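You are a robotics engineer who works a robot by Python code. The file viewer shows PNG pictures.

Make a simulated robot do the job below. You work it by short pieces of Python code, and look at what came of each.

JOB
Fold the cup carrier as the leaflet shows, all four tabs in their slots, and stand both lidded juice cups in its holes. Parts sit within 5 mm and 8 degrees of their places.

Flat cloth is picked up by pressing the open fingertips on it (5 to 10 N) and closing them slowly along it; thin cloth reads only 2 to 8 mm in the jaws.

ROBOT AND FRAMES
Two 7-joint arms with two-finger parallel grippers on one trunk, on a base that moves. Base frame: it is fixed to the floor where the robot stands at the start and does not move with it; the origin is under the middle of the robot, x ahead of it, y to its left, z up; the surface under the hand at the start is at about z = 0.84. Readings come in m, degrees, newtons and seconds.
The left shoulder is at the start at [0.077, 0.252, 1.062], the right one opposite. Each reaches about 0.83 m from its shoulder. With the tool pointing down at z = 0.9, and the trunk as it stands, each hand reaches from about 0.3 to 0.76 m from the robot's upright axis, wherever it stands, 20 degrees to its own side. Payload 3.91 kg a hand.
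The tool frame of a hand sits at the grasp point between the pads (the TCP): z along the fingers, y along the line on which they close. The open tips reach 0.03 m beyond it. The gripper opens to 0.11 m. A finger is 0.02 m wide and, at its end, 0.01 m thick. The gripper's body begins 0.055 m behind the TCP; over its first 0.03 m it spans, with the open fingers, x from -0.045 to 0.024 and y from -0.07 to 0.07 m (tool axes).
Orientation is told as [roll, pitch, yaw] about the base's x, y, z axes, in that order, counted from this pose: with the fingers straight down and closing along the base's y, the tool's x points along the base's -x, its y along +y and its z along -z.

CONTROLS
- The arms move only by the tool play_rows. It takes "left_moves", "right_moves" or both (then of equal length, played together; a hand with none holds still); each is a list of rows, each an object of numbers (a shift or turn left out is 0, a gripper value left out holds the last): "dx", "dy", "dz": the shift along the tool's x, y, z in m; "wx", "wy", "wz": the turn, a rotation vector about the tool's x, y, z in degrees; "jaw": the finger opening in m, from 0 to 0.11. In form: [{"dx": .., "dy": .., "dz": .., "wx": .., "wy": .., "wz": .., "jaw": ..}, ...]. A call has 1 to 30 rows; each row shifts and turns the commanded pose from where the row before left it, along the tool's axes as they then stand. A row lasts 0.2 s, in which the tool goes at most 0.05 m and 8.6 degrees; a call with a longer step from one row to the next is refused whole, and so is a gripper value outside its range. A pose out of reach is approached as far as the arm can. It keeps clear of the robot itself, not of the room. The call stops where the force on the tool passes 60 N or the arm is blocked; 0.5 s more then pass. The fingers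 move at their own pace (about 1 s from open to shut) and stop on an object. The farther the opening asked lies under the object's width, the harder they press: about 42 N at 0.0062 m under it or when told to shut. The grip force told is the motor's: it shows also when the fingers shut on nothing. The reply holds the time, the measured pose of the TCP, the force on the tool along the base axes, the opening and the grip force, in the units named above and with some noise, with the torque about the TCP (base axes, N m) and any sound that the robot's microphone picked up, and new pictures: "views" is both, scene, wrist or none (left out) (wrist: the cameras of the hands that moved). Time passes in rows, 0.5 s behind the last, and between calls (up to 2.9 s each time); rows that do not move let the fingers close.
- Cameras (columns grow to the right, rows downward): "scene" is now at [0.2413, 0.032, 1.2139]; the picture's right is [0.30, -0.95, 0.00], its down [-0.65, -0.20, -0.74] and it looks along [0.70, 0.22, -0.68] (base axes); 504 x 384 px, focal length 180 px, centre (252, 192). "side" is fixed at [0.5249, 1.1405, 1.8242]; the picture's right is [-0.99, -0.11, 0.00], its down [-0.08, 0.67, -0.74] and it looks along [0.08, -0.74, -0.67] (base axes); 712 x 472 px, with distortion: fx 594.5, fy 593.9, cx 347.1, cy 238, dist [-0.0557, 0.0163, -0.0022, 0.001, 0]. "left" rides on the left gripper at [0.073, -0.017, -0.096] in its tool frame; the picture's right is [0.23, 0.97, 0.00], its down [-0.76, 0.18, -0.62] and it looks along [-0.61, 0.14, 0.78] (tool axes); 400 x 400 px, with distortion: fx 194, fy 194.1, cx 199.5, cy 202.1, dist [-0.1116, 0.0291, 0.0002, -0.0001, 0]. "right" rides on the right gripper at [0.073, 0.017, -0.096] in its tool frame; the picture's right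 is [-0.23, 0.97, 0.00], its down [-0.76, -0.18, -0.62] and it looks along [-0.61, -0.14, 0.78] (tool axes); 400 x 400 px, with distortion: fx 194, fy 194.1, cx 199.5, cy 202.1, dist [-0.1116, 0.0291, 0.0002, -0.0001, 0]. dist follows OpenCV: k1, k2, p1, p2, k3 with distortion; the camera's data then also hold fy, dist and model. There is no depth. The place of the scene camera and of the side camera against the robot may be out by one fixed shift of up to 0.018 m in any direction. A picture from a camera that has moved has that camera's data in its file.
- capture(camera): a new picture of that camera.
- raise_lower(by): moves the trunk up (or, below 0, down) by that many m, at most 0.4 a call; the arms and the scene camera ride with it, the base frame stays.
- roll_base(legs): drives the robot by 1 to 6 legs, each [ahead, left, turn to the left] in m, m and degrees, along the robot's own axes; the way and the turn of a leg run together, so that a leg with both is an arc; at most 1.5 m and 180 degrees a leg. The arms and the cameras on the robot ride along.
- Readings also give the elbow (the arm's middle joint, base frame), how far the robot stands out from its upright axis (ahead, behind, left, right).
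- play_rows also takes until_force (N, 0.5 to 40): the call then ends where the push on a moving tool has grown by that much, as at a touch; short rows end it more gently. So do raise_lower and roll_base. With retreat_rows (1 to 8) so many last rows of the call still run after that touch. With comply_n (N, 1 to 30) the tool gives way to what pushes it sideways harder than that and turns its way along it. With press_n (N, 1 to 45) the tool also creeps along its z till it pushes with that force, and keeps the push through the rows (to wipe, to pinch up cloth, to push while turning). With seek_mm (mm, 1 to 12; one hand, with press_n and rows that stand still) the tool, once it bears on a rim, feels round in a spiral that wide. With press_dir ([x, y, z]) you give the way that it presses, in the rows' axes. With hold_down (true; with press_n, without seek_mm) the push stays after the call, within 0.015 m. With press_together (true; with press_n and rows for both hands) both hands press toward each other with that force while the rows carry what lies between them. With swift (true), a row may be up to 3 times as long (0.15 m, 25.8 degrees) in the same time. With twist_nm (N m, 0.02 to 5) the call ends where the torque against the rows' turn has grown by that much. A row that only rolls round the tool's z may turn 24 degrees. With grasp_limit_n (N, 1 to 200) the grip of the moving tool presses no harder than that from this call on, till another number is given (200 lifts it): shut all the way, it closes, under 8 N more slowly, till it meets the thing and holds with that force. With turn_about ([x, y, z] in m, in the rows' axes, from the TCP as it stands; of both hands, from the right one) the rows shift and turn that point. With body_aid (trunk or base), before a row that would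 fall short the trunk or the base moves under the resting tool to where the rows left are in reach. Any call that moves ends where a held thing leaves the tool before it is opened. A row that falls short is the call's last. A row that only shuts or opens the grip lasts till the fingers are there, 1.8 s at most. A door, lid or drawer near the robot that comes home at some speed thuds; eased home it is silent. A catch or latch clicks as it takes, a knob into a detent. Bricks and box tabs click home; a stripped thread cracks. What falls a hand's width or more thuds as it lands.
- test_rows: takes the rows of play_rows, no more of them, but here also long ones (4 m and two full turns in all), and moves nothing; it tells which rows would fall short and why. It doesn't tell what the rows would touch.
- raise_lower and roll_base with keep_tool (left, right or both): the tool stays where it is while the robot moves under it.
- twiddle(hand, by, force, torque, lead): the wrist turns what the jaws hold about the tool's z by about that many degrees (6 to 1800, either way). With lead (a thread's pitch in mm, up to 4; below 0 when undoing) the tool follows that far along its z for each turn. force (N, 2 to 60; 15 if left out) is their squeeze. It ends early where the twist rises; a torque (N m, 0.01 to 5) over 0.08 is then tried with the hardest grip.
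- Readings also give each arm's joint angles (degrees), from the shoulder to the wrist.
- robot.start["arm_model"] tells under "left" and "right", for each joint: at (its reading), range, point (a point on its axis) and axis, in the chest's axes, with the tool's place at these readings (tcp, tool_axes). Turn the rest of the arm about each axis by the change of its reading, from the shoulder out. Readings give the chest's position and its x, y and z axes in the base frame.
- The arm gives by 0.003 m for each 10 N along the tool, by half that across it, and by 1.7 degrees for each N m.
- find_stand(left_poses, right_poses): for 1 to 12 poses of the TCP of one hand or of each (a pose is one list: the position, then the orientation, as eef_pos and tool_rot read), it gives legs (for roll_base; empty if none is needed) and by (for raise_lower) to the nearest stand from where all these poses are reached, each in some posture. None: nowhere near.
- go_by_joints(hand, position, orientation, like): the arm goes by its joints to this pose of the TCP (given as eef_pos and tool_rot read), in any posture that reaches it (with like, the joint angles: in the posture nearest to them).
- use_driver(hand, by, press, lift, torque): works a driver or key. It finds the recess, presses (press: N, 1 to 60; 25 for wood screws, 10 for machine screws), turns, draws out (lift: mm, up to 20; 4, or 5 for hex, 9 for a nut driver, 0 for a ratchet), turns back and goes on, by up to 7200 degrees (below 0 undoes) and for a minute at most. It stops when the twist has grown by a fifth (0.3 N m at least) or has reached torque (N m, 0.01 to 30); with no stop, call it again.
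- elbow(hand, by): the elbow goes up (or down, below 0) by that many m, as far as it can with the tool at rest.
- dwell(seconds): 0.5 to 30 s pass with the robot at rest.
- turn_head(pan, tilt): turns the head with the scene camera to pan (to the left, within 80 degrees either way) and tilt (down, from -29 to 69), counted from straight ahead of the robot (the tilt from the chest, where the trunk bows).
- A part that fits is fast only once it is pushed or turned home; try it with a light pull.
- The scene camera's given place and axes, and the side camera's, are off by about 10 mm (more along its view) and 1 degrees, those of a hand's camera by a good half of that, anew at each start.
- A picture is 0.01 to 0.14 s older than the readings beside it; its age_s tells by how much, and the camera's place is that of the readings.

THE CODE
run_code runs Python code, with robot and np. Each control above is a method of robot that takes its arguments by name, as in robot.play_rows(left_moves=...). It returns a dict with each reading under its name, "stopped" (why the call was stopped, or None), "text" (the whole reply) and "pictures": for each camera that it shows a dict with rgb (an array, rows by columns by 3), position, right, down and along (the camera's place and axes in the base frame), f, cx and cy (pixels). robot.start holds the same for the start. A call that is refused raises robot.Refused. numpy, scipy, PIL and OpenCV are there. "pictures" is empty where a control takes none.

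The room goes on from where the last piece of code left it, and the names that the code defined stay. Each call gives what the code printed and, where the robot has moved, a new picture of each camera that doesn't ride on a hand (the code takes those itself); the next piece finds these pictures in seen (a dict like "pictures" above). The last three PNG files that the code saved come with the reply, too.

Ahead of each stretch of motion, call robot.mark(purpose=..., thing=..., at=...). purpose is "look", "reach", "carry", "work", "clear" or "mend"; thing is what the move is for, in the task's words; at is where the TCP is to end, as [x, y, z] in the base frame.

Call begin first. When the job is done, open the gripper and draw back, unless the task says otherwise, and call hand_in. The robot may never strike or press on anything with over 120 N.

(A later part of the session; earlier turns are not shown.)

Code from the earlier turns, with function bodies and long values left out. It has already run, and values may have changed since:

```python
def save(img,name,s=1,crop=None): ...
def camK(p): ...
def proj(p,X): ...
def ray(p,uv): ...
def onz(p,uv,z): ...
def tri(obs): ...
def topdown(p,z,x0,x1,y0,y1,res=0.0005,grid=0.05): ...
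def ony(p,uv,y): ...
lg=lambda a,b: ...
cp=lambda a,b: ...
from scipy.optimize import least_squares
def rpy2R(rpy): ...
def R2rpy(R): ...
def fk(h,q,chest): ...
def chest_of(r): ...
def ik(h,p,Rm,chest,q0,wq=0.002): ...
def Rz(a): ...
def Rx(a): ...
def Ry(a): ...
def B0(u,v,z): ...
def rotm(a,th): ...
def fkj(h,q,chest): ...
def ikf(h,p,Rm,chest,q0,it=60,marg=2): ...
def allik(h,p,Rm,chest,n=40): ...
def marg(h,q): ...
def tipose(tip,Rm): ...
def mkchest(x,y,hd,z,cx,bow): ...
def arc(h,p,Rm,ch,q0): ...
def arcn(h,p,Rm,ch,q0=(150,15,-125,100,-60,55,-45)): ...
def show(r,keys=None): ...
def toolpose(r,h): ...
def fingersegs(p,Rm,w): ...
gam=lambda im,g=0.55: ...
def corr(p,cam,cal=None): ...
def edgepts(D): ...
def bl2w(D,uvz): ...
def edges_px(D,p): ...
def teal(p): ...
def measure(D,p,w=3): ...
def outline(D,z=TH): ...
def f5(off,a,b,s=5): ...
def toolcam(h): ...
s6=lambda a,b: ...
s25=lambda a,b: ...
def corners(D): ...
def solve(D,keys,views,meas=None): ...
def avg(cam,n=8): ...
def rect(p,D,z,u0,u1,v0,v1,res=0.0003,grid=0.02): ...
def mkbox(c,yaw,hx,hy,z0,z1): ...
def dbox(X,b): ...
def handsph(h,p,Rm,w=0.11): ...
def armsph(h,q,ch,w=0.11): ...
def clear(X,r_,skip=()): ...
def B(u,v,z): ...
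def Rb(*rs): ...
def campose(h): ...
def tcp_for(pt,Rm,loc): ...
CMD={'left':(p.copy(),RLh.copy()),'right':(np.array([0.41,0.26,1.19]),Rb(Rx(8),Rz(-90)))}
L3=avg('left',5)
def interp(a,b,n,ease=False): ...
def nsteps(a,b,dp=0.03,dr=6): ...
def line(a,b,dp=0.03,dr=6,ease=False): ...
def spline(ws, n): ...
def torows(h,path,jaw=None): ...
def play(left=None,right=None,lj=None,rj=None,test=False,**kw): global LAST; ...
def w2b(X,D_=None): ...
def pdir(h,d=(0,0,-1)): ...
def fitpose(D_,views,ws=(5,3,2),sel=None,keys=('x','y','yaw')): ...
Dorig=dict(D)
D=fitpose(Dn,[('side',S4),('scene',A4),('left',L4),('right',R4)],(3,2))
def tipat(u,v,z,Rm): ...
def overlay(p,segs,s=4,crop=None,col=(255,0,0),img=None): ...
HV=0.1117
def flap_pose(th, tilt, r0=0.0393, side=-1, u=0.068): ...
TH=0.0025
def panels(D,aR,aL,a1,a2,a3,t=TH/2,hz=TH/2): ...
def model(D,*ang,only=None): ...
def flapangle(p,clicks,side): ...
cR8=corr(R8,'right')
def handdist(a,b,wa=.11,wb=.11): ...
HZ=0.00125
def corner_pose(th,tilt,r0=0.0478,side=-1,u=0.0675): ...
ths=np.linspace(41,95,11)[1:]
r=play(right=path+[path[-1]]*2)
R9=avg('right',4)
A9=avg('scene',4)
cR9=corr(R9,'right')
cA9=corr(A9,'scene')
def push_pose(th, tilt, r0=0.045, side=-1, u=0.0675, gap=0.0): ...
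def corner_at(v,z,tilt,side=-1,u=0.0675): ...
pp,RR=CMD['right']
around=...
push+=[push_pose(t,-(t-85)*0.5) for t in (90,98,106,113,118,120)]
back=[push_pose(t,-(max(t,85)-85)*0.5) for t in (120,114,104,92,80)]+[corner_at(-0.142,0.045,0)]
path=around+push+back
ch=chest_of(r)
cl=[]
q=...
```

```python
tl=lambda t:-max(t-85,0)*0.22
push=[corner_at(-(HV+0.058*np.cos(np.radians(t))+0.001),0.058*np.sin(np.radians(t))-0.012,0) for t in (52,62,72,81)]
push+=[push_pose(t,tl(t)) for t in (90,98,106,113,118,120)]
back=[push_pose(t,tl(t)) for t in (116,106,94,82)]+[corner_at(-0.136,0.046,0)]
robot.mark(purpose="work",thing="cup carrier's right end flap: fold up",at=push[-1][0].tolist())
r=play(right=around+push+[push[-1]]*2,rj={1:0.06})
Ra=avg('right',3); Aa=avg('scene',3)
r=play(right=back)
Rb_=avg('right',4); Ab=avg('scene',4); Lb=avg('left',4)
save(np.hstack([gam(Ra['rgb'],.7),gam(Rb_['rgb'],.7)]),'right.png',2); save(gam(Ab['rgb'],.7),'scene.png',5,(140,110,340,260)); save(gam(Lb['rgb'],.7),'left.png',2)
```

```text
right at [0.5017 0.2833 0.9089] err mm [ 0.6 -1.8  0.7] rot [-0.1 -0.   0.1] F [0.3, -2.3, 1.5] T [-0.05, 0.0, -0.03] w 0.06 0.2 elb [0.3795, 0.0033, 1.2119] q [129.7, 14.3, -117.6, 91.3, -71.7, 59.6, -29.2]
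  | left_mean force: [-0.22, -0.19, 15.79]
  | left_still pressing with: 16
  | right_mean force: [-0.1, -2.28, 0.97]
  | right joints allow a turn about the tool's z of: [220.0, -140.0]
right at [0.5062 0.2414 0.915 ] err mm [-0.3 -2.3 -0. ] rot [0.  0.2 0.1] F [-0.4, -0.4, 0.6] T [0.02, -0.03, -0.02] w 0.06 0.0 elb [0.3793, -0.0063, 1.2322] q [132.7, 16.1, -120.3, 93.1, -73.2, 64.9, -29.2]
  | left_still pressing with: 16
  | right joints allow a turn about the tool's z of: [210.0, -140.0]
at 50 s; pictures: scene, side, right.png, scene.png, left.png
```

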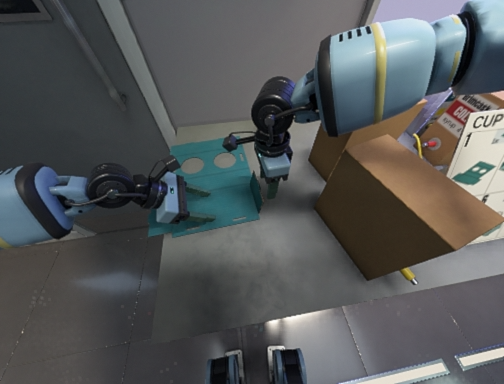

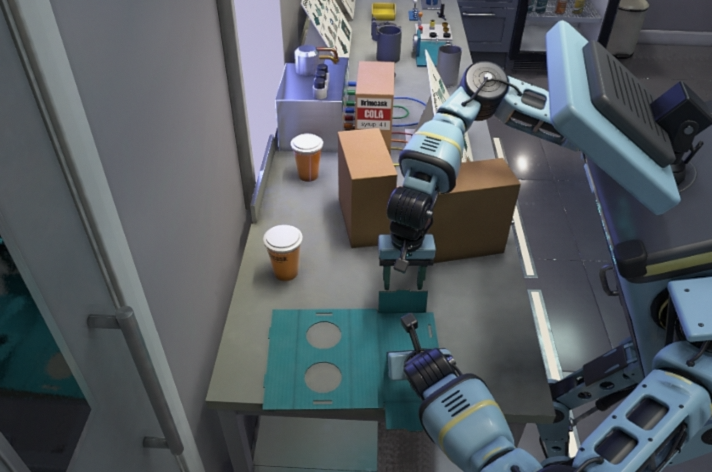

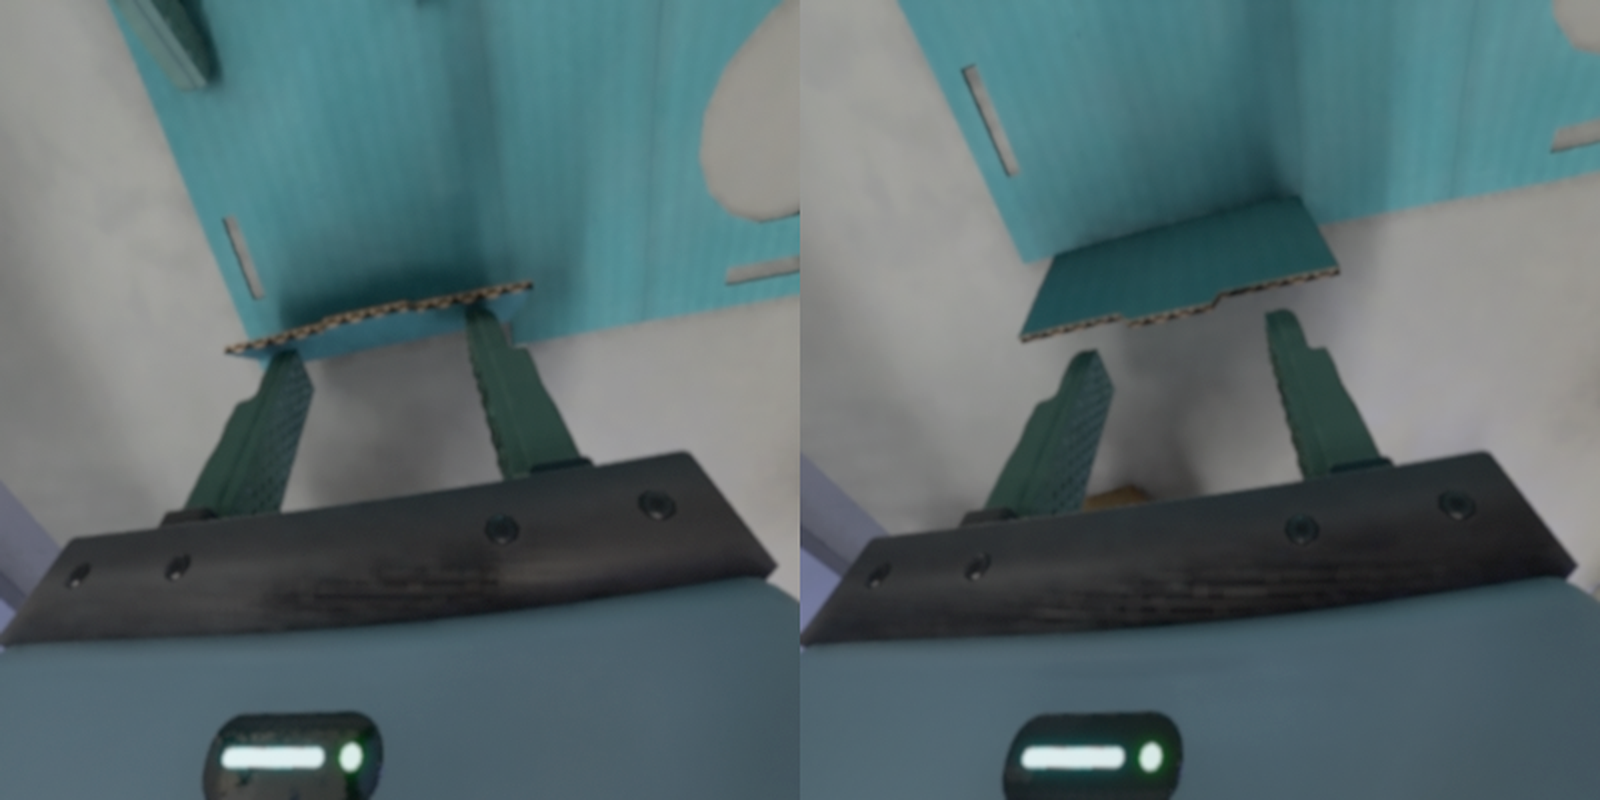

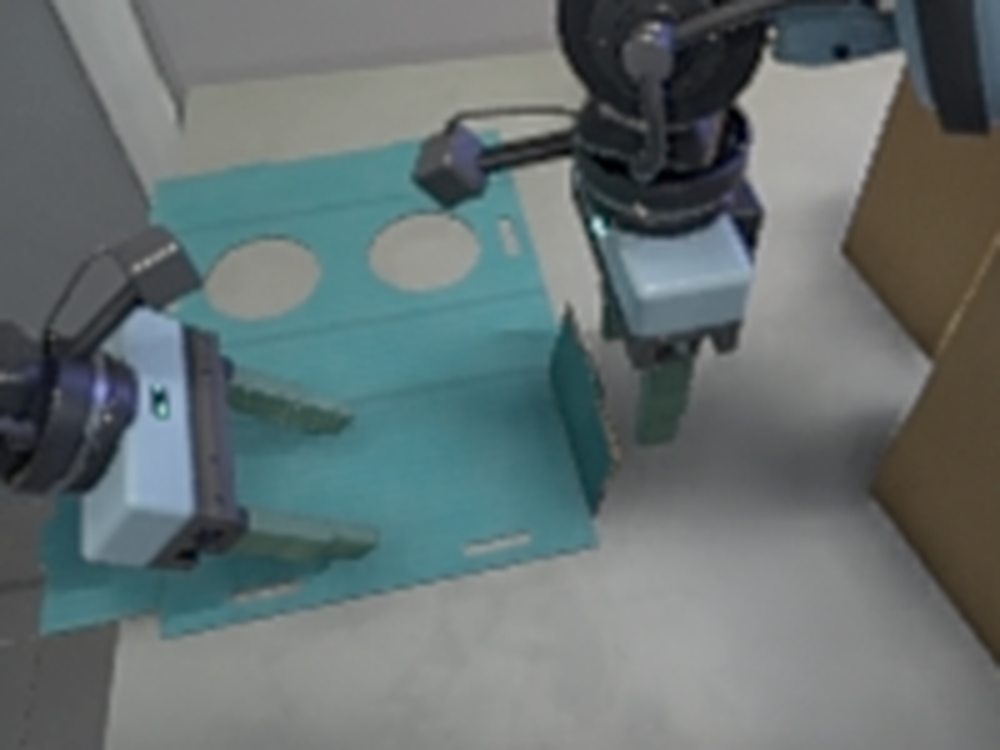

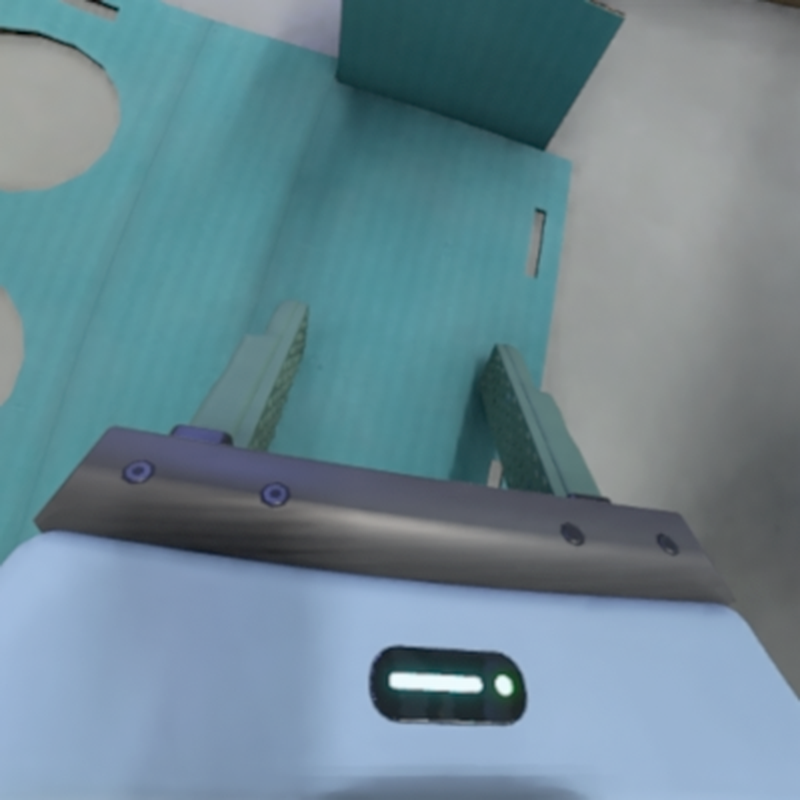

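```python
cRa,cRb=corr(Ra,'right'),corr(Rb_,'right')
save(overlay(cRa,model(D,120,0,0,0,0,only=('R','base','back')),7,(100,90,290,200),img=gam(Ra['rgb'],.7)),'a.png')
save(overlay(cRb,model(D,83,0,0,0,0,only=('R','base','back')),7,(90,70,290,185),img=gam(Rb_['rgb'],.7)),'b.png')
save(gam(Rb_['rgb'],.7),'c.png',7,(90,70,290,185))
```

```text
at 50 s; pictures: a.png, b.png, c.png
```

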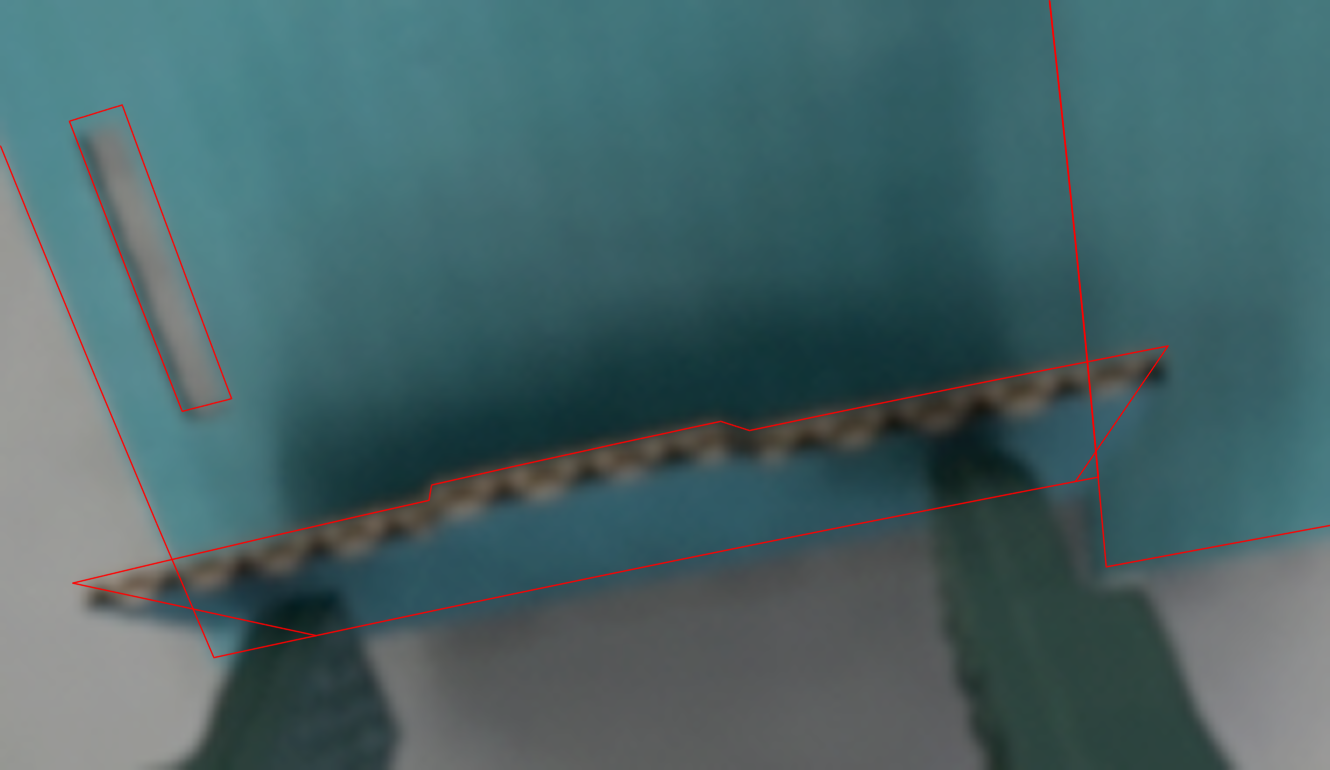

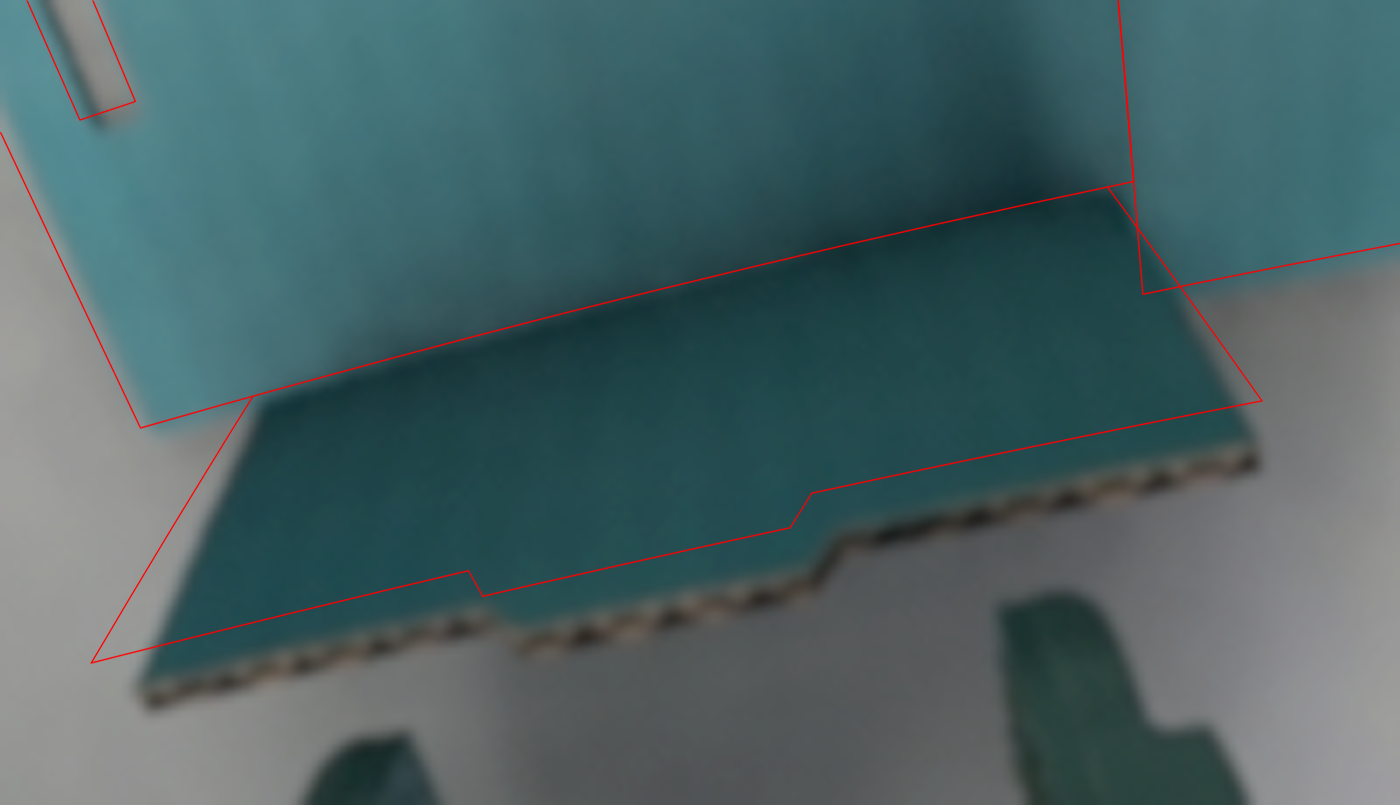

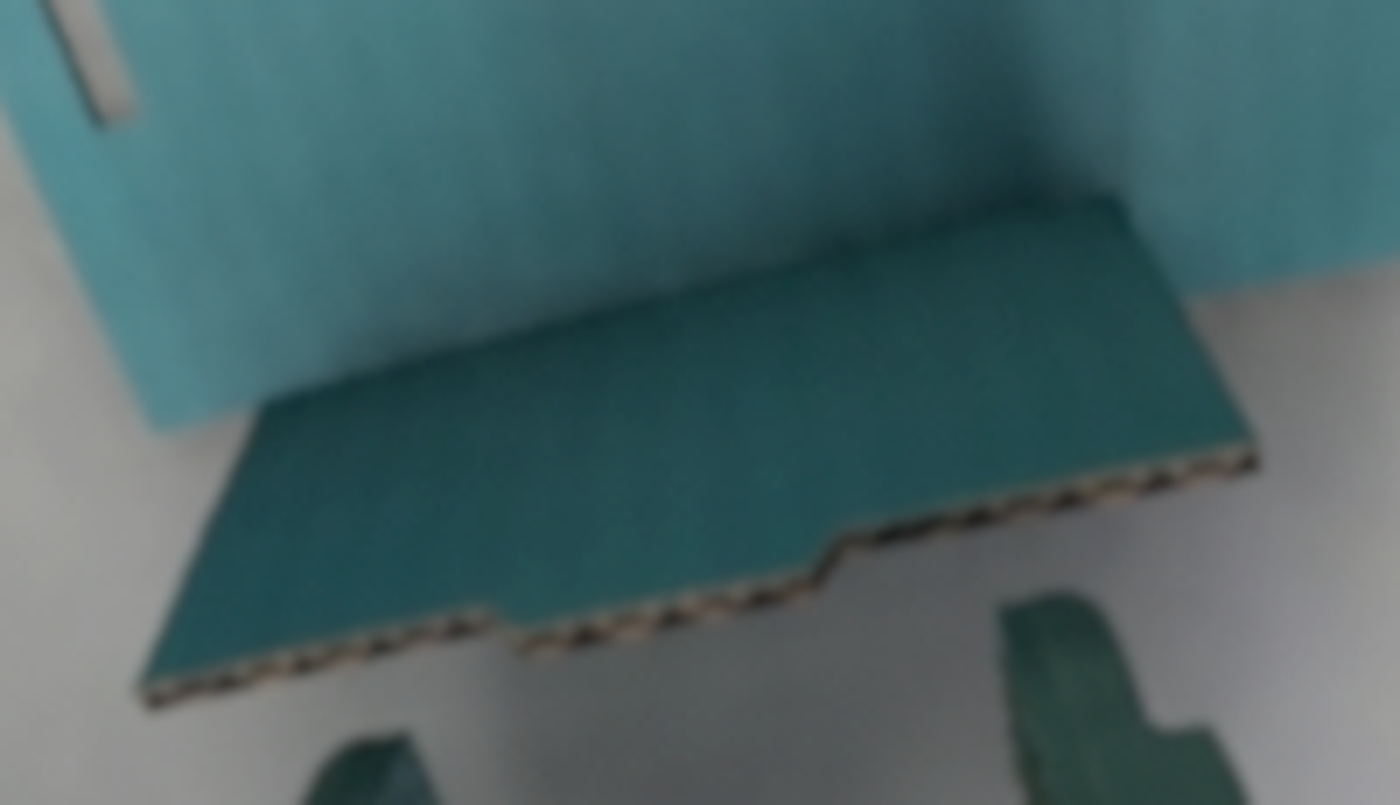

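```python
TH=0.003; D['zt']=0.8385; ZT=D['zt']; HZ=0.0015
def edgefit(p,fixed,moving,x0=(-0.11,0.06)):
    """fixed: [(uvz,px)], moving: [(u,px)] sharing one (v,z)"""
    def f(x):
        q=dict(p); q['position']=p['position']+x[2:5]
        r_=[(proj(q,bl2w(D,np.array(X)))-uv)/0.5 for X,uv in fixed]+[(proj(q,bl2w(D,np.array([u,x[0],x[1]])))-uv)/0.5 for u,uv in moving]
        return np.r_[np.concatenate(r_),x[2:5]/0.0015]
    s=least_squares(f,np.r_[x0,0,0,0],x_scale=0.001); v,z=s.x[:2]
    print('v,z',s.x[:2].round(4),'shift',(s.x[2:]*1000).round(1),'res',(s.fun[:-3]*.5).round(1),'angle',round(np.degrees(np.arctan2(z-HZ,abs(v)-HV)),1),'r',round(np.hypot(z-HZ,abs(v)-HV),4)); return s.x
a7=lambda a,b:f5((100,90),a,b,7); b7=lambda a,b:f5((90,70),a,b,7)
edgefit(cRa,[((0,-HV,TH),a7(225,668)),((D['Lb']-.0015,-D['Ww'],TH),a7(1098,577))],[(D['f0'],a7(87,596)),(D['f1'],a7(1162,365))])
edgefit(cRb,[((0,-HV,TH),b7(158,434)),((D['f0'],-HV,TH),b7(260,405)),((D['f1'],-HV,TH),b7(1114,195))],[(D['f0'],b7(141,696)),(D['f1'],b7(1260,454))])
edgefit(cR9,[((0,-HV,TH),s25(342,448)),((D['f0'],-HV,TH),s25(376,439))],[(D['f0'],s25(387,579)),(D['f1'],s25(665,531))])
edgefit(cR8,[((0,-HV,TH),s25(259,364)),((D['f0'],-HV,TH),s25(302,354)),((D['f1'],-HV,TH),s25(636,276))],[(D['f0'],s25(337,526)),(D['f1'],s25(665,465))])
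for nm,p_ in (('R9',cR9),('L3',corr(L3,'left'))):
    im,raw,us,vs=rect(p_,D if nm=='R9' else dict(Dorig,zt=0.8375),TH,0.1,0.28,-0.14,-0.07,0.00015,0.005); save(np.rot90(im),nm+'.png')
```

```text
v,z [-0.083   0.0522] shift [-0.3  1.7  1.7] res [-0.7 -0.2 -0.4  0.3  0.2 -0.1  0.5 -0.1] angle 119.5 r 0.0583
v,z [-0.1232  0.0577] shift [-0.9  1.2  1.7] res [-0.9  0.1  0.5 -0.3  0.   0.2  0.1  0.1  0.1 -0.1] angle 78.4 r 0.0574
v,z [-0.1486  0.0461] shift [-0.7  0.4  2.8] res [-0.6 -0.1 -0.2  0.4  0.2 -0.2  0.4  0.1] angle 50.4 r 0.0579
v,z [-0.1537  0.0397] shift [-1.4  2.   0.2] res [-0.3  0.7 -0.2 -0.  -1.1 -0.5  0.5 -0.   0.9 -0.2] angle 42.2 r 0.0568
at 50 s; pictures: R9.png, L3.png
```

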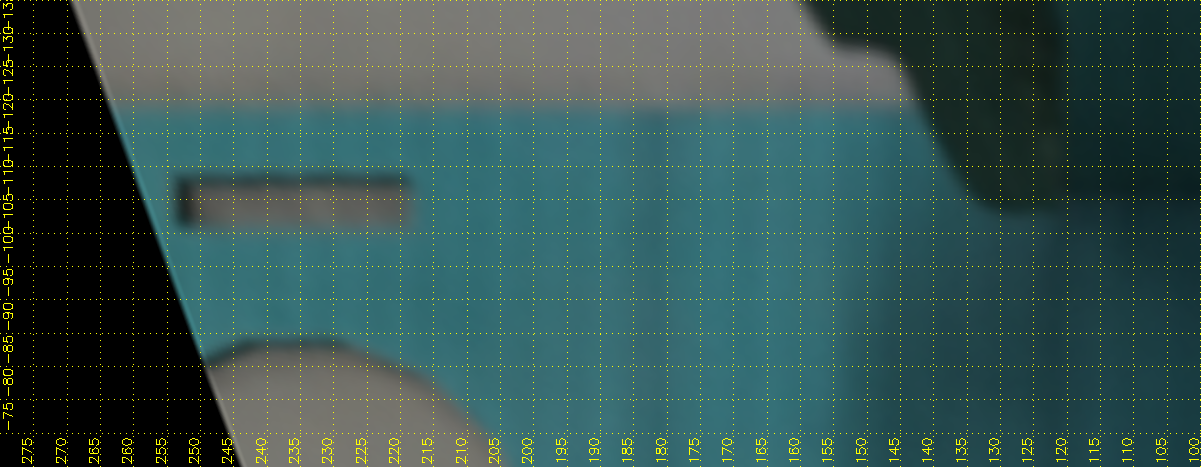

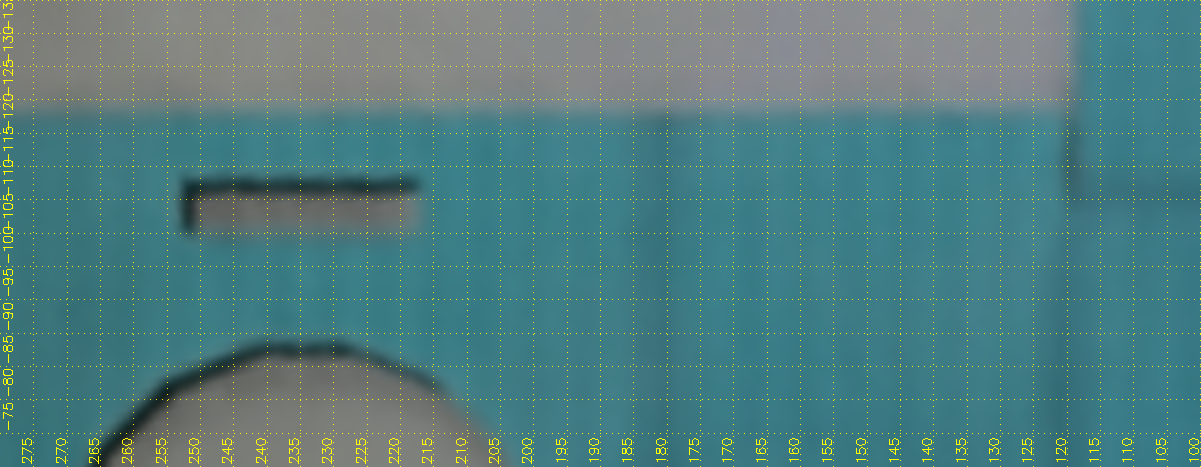

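```python
HZ=0.00125; TH=0.0025; D['zt']=0.839   # same frame as the first push
tl=lambda t:-min(max(t-85,0)*0.22,8)
push=[push_pose(t,tl(t)) for t in (80,92,104,115,123,129,131.5,132.3)]
back=[push_pose(t,tl(t)) for t in (128,118,106,94,84)]
robot.mark(purpose="work",thing="cup carrier's right end flap: overfold",at=push[-1][0].tolist())
print(np.round([handdist(CMD['left'],p_) for p_ in push],3))
r=play(right=push+[push[-1]]*2)
Ra=avg('right',3)
r=play(right=back)
Rb_=avg('right',4)
TH=0.003; D['zt']=0.8385; HZ=0.0015
cRa,cRb=corr(Ra,'right'),corr(Rb_,'right')
save(overlay(cRa,model(D,132,0,0,0,0,only=('R','base','back')),7,(100,100,290,210),img=gam(Ra['rgb'],.7)),'a.png')
save(overlay(cRb,model(D,91,0,0,0,0,only=('R','base','back')),7,(90,90,290,205),img=gam(Rb_['rgb'],.7)),'b.png')
```

```text
[0.047 0.042 0.04  0.038 0.036 0.031 0.029 0.029]
right at [0.501  0.2915 0.9039] err mm [ 0.8 -1.3  1.2] rot [-0.2 -0.   0.2] F [0.7, -1.5, 1.8] T [-0.02, -0.01, 0.04] w 0.06 0.0 elb [0.3819, 0.0093, 1.2125] q [129.7, 13.3, -117.8, 91.0, -71.7, 59.0, -28.5]
  | left_mean force: [-0.34, -0.46, 16.09]
  | left_still pressing with: 16
  | right_mean force: [0.91, -1.86, 2.78]
  | right joints allow a turn about the tool's z of: [220.0, -140.0]
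right at [0.5029 0.2616 0.9159] err mm [-1.3 -0.2  1.1] rot [-0.   0.   0.1] F [0.1, 0.2, -0.5] T [-0.01, 0.0, -0.02] w 0.06 0.0 elb [0.379, 0.0089, 1.2309] q [133.1, 13.3, -119.9, 91.8, -72.4, 64.9, -27.8]
  | left_still pressing with: 16
  | right joints allow a turn about the tool's z of: [210.0, -140.0]
at 53 s; pictures: scene, side, a.png, b.png
```

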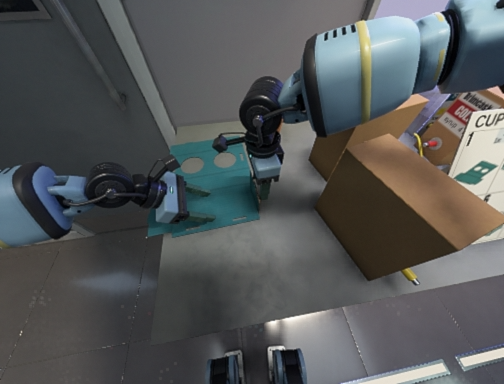

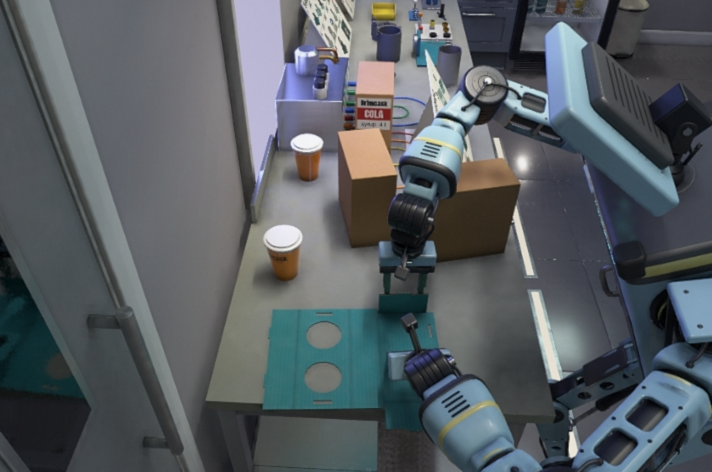

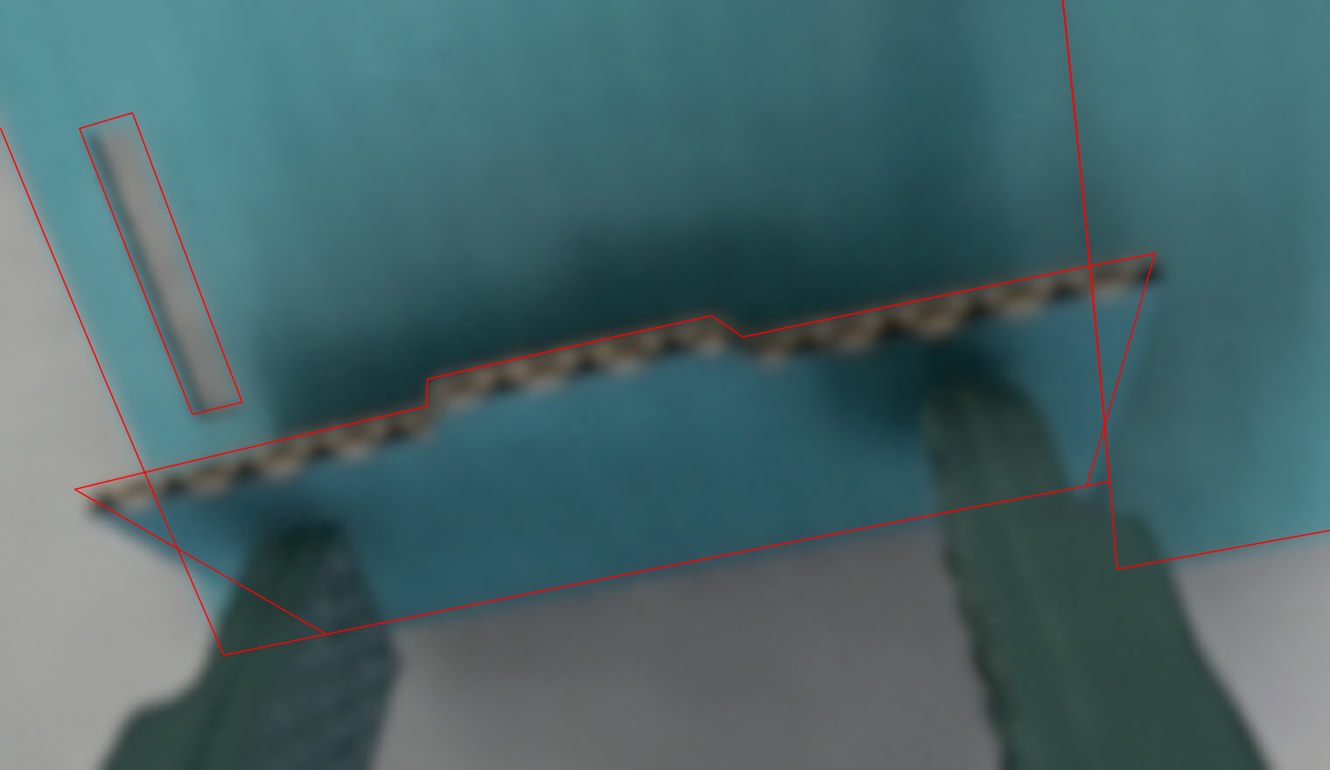

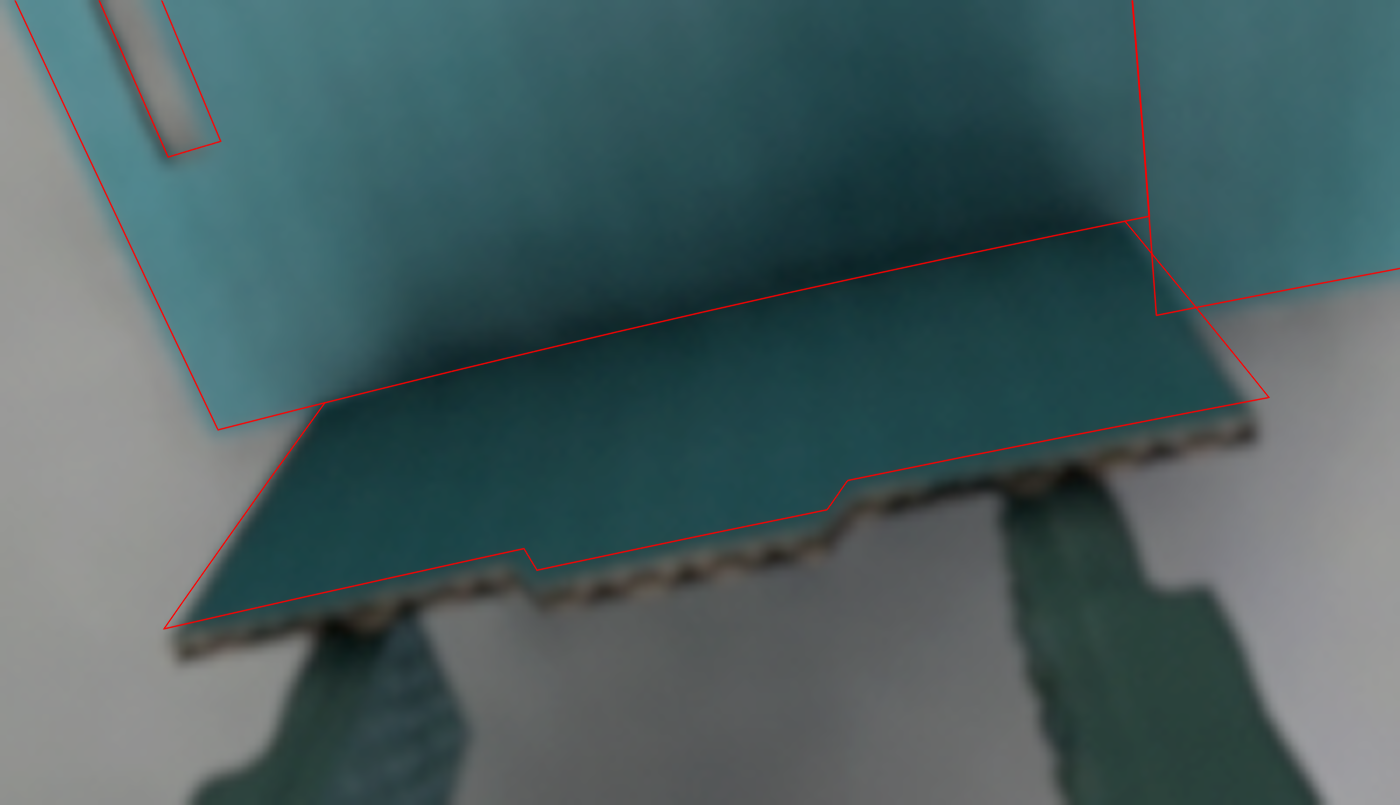

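```python
a7=lambda a,b:f5((100,100),a,b,7); b7=lambda a,b:f5((90,90),a,b,7)
edgefit(cRa,[((D['f0'],-HV,TH),a7(330,645))],[(D['f0'],a7(88,505)),(D['f1'],a7(1161,268))])
edgefit(cRb,[((0,-HV,TH),b7(218,438)),((D['f0'],-HV,TH),b7(320,406)),((D['f1'],-HV,TH),b7(1124,222))],[(D['f0'],b7(175,648)),(D['f1'],b7(1256,423))])
Ac=avg('scene',6); Sc=avg('side',6); Lc=avg('left',6)
save(overlay(corr(Ac,'scene'),model(D,90,0,0,0,0),10,(215,150,295,235),img=gam(Ac['rgb'],.7)),'a.png')
save(overlay(corr(Lc,'left'),model(D,90,0,0,0,0),5,(130,0,340,110),img=gam(Lc['rgb'],.7)),'b.png')
save(overlay(corr(Sc,'side'),model(D,90,0,0,0,0),6,(250,280,460,440),img=gam(Sc['rgb'],.7)),'c.png')
```

```text
v,z [-0.0736  0.0443] shift [-0.7  0.9  0.1] res [-0.2 -0.1 -0.1 -0.4  0.1  0.3] angle 131.7 r 0.0573
v,z [-0.1132  0.0593] shift [0.5 0.4 1.1] res [-0.6 -0.5  0.1  0.2 -0.4  0.5  0.2 -0.1  0.4 -0. ] angle 88.5 r 0.0578
at 53 s; pictures: a.png, b.png, c.png
```

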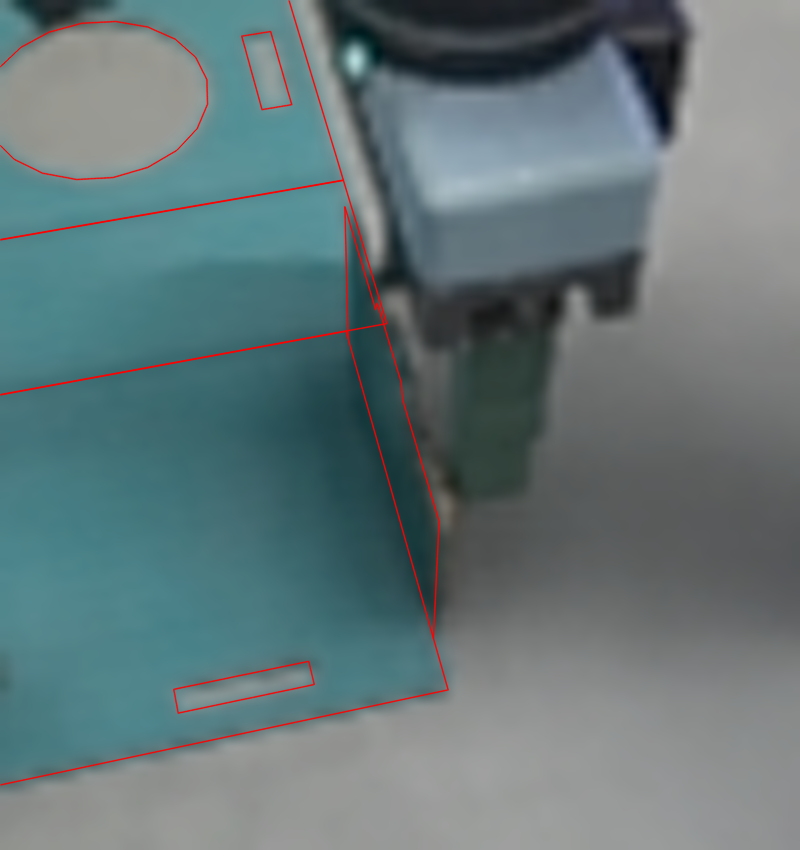

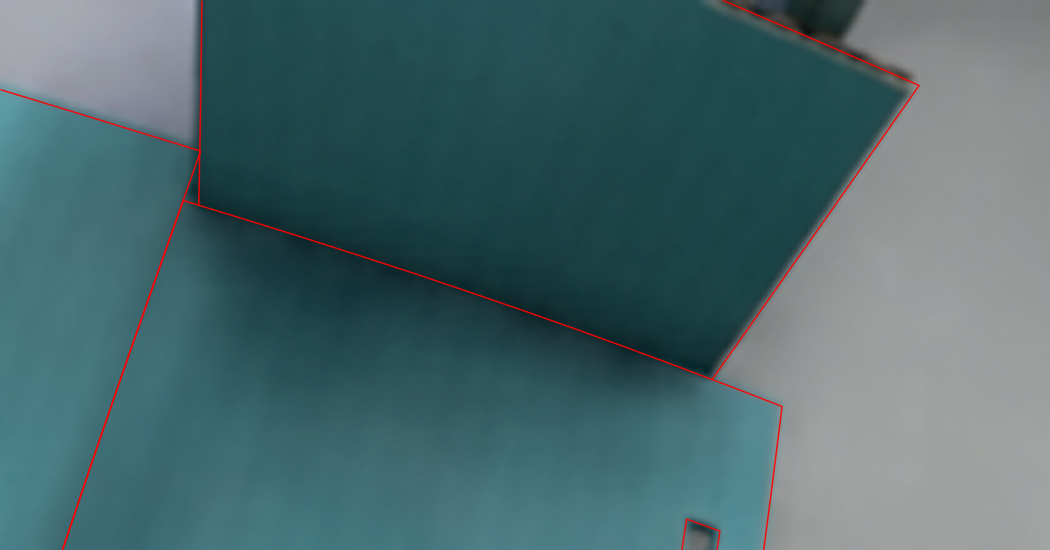

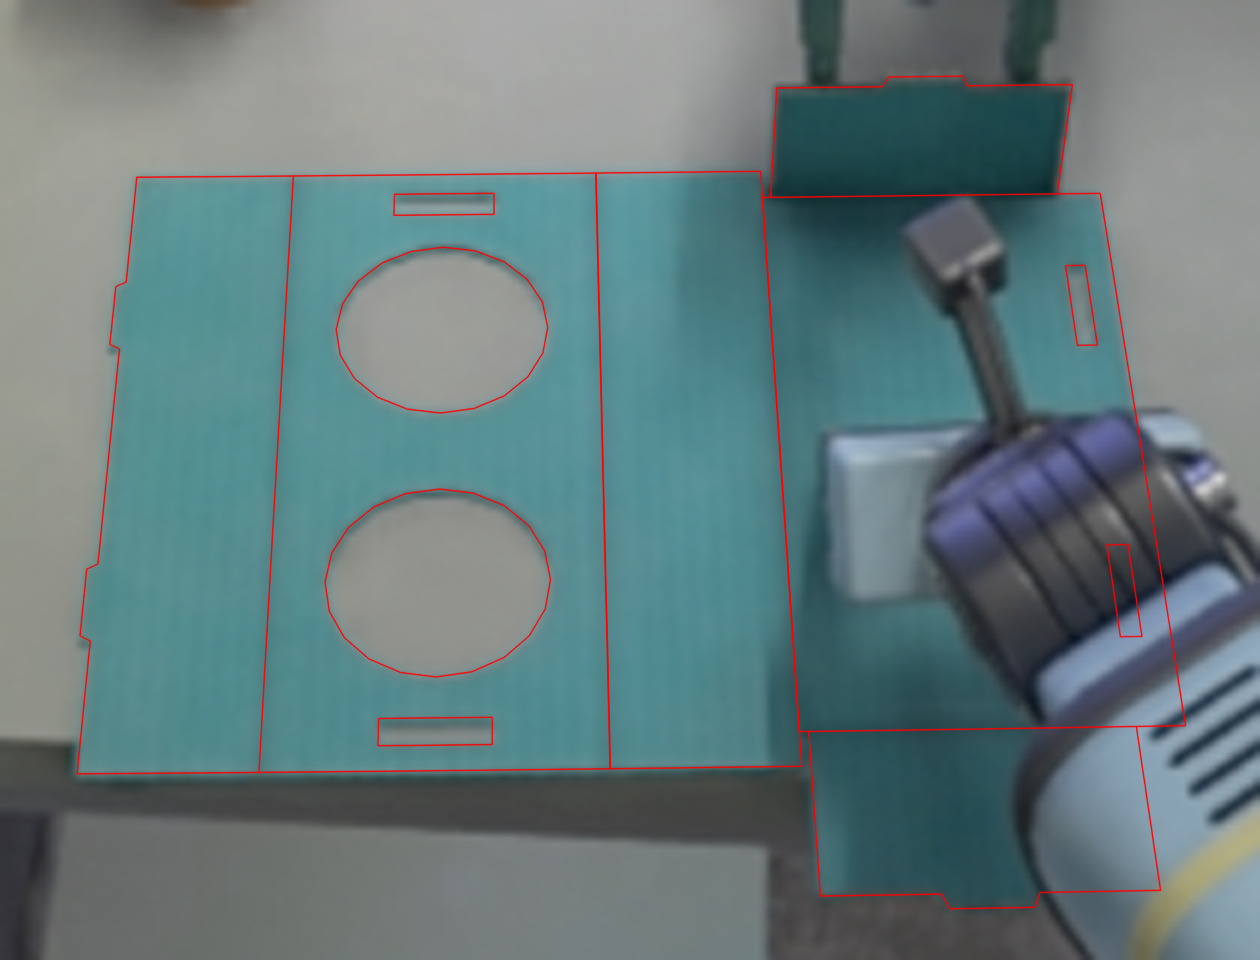

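```python
HZ=0.00125; TH=0.0025; D['zt']=0.839
push=[push_pose(t,tl(t)) for t in (94,107,119,128,133,135.3)]
back=[push_pose(t,tl(t)) for t in (130,119,106,94,85)]
r=play(right=push+[push[-1]]*2+back)
Rb_=avg('right',4)
TH=0.003; D['zt']=0.8385; HZ=0.0015
cRb=corr(Rb_,'right')
save(overlay(cRb,model(D,91,0,0,0,0,only=('R','base','back')),7,(90,90,290,205),img=gam(Rb_['rgb'],.7)),'b.png')
```

```text
right at [0.5046 0.262  0.9154] err mm [ 0.6 -0.7  0.4] rot [ 0.  -0.1  0.2] F [-0.5, -0.9, 1.3] T [-0.01, 0.02, 0.01] w 0.06 0.2 elb [0.3806, 0.0087, 1.2318] q [133.1, 13.1, -120.1, 91.6, -72.3, 64.6, -28.0]
  | left_still pressing with: 16
  | right joints allow a turn about the tool's z of: [210.0, -140.0]
at 56 s; pictures: scene, side, b.png
```

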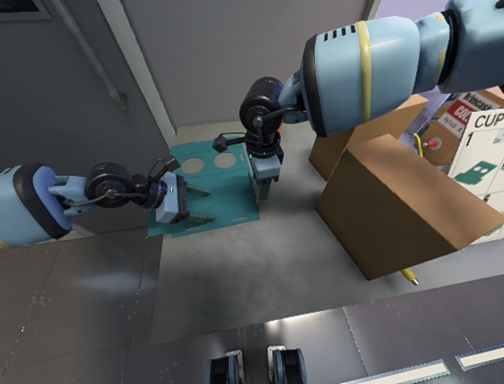

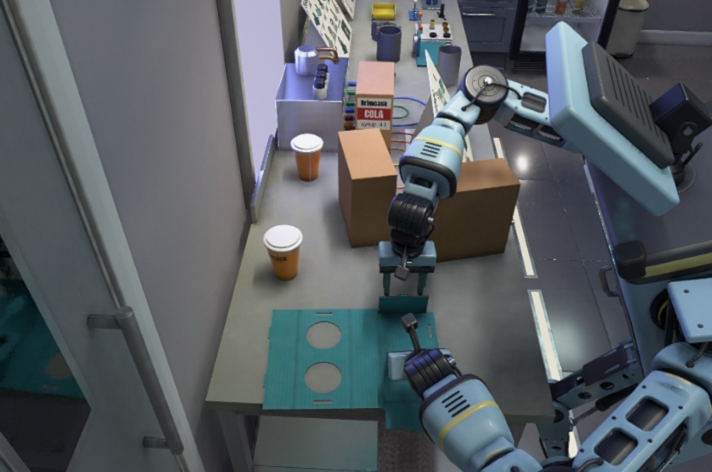

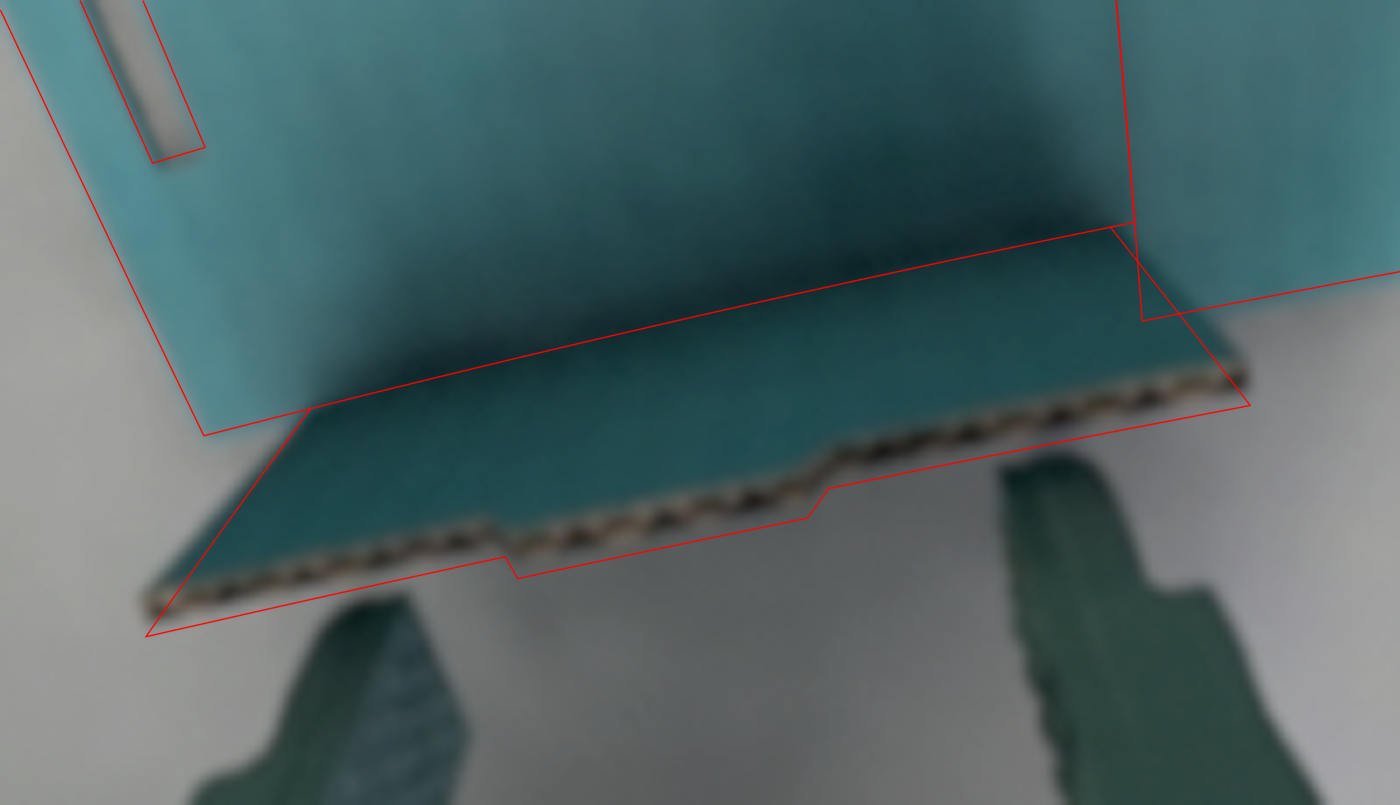

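```python
edgefit(cRb,[((0,-HV,TH),b7(208,444)),((D['f0'],-HV,TH),b7(308,410)),((D['f1'],-HV,TH),b7(1118,226))],[(D['f0'],b7(143,605)),(D['f1'],b7(1248,367))])
Rb2=avg('right',4); print(np.abs(Rb2['f32']-Rb_['f32'])[130:190,100:280].mean())
save(gam(Rb2['rgb'],.7),'b.png',7,(90,90,290,205))
Lc2=avg('left',6)
save(overlay(corr(Lc2,'left'),model(D,90,0,0,0,0),5,(130,0,340,110),img=gam(Lc2['rgb'],.7)),'c.png')
```

```text
v,z [-0.108  0.058] shift [-0.5 -0.   0.3] res [-0.7 -0.7  0.4  0.3 -0.2  0.5  0.  -0.2  0.2  0.1] angle 93.7 r 0.0566
1.8807561
at 56 s; pictures: b.png, c.png
```

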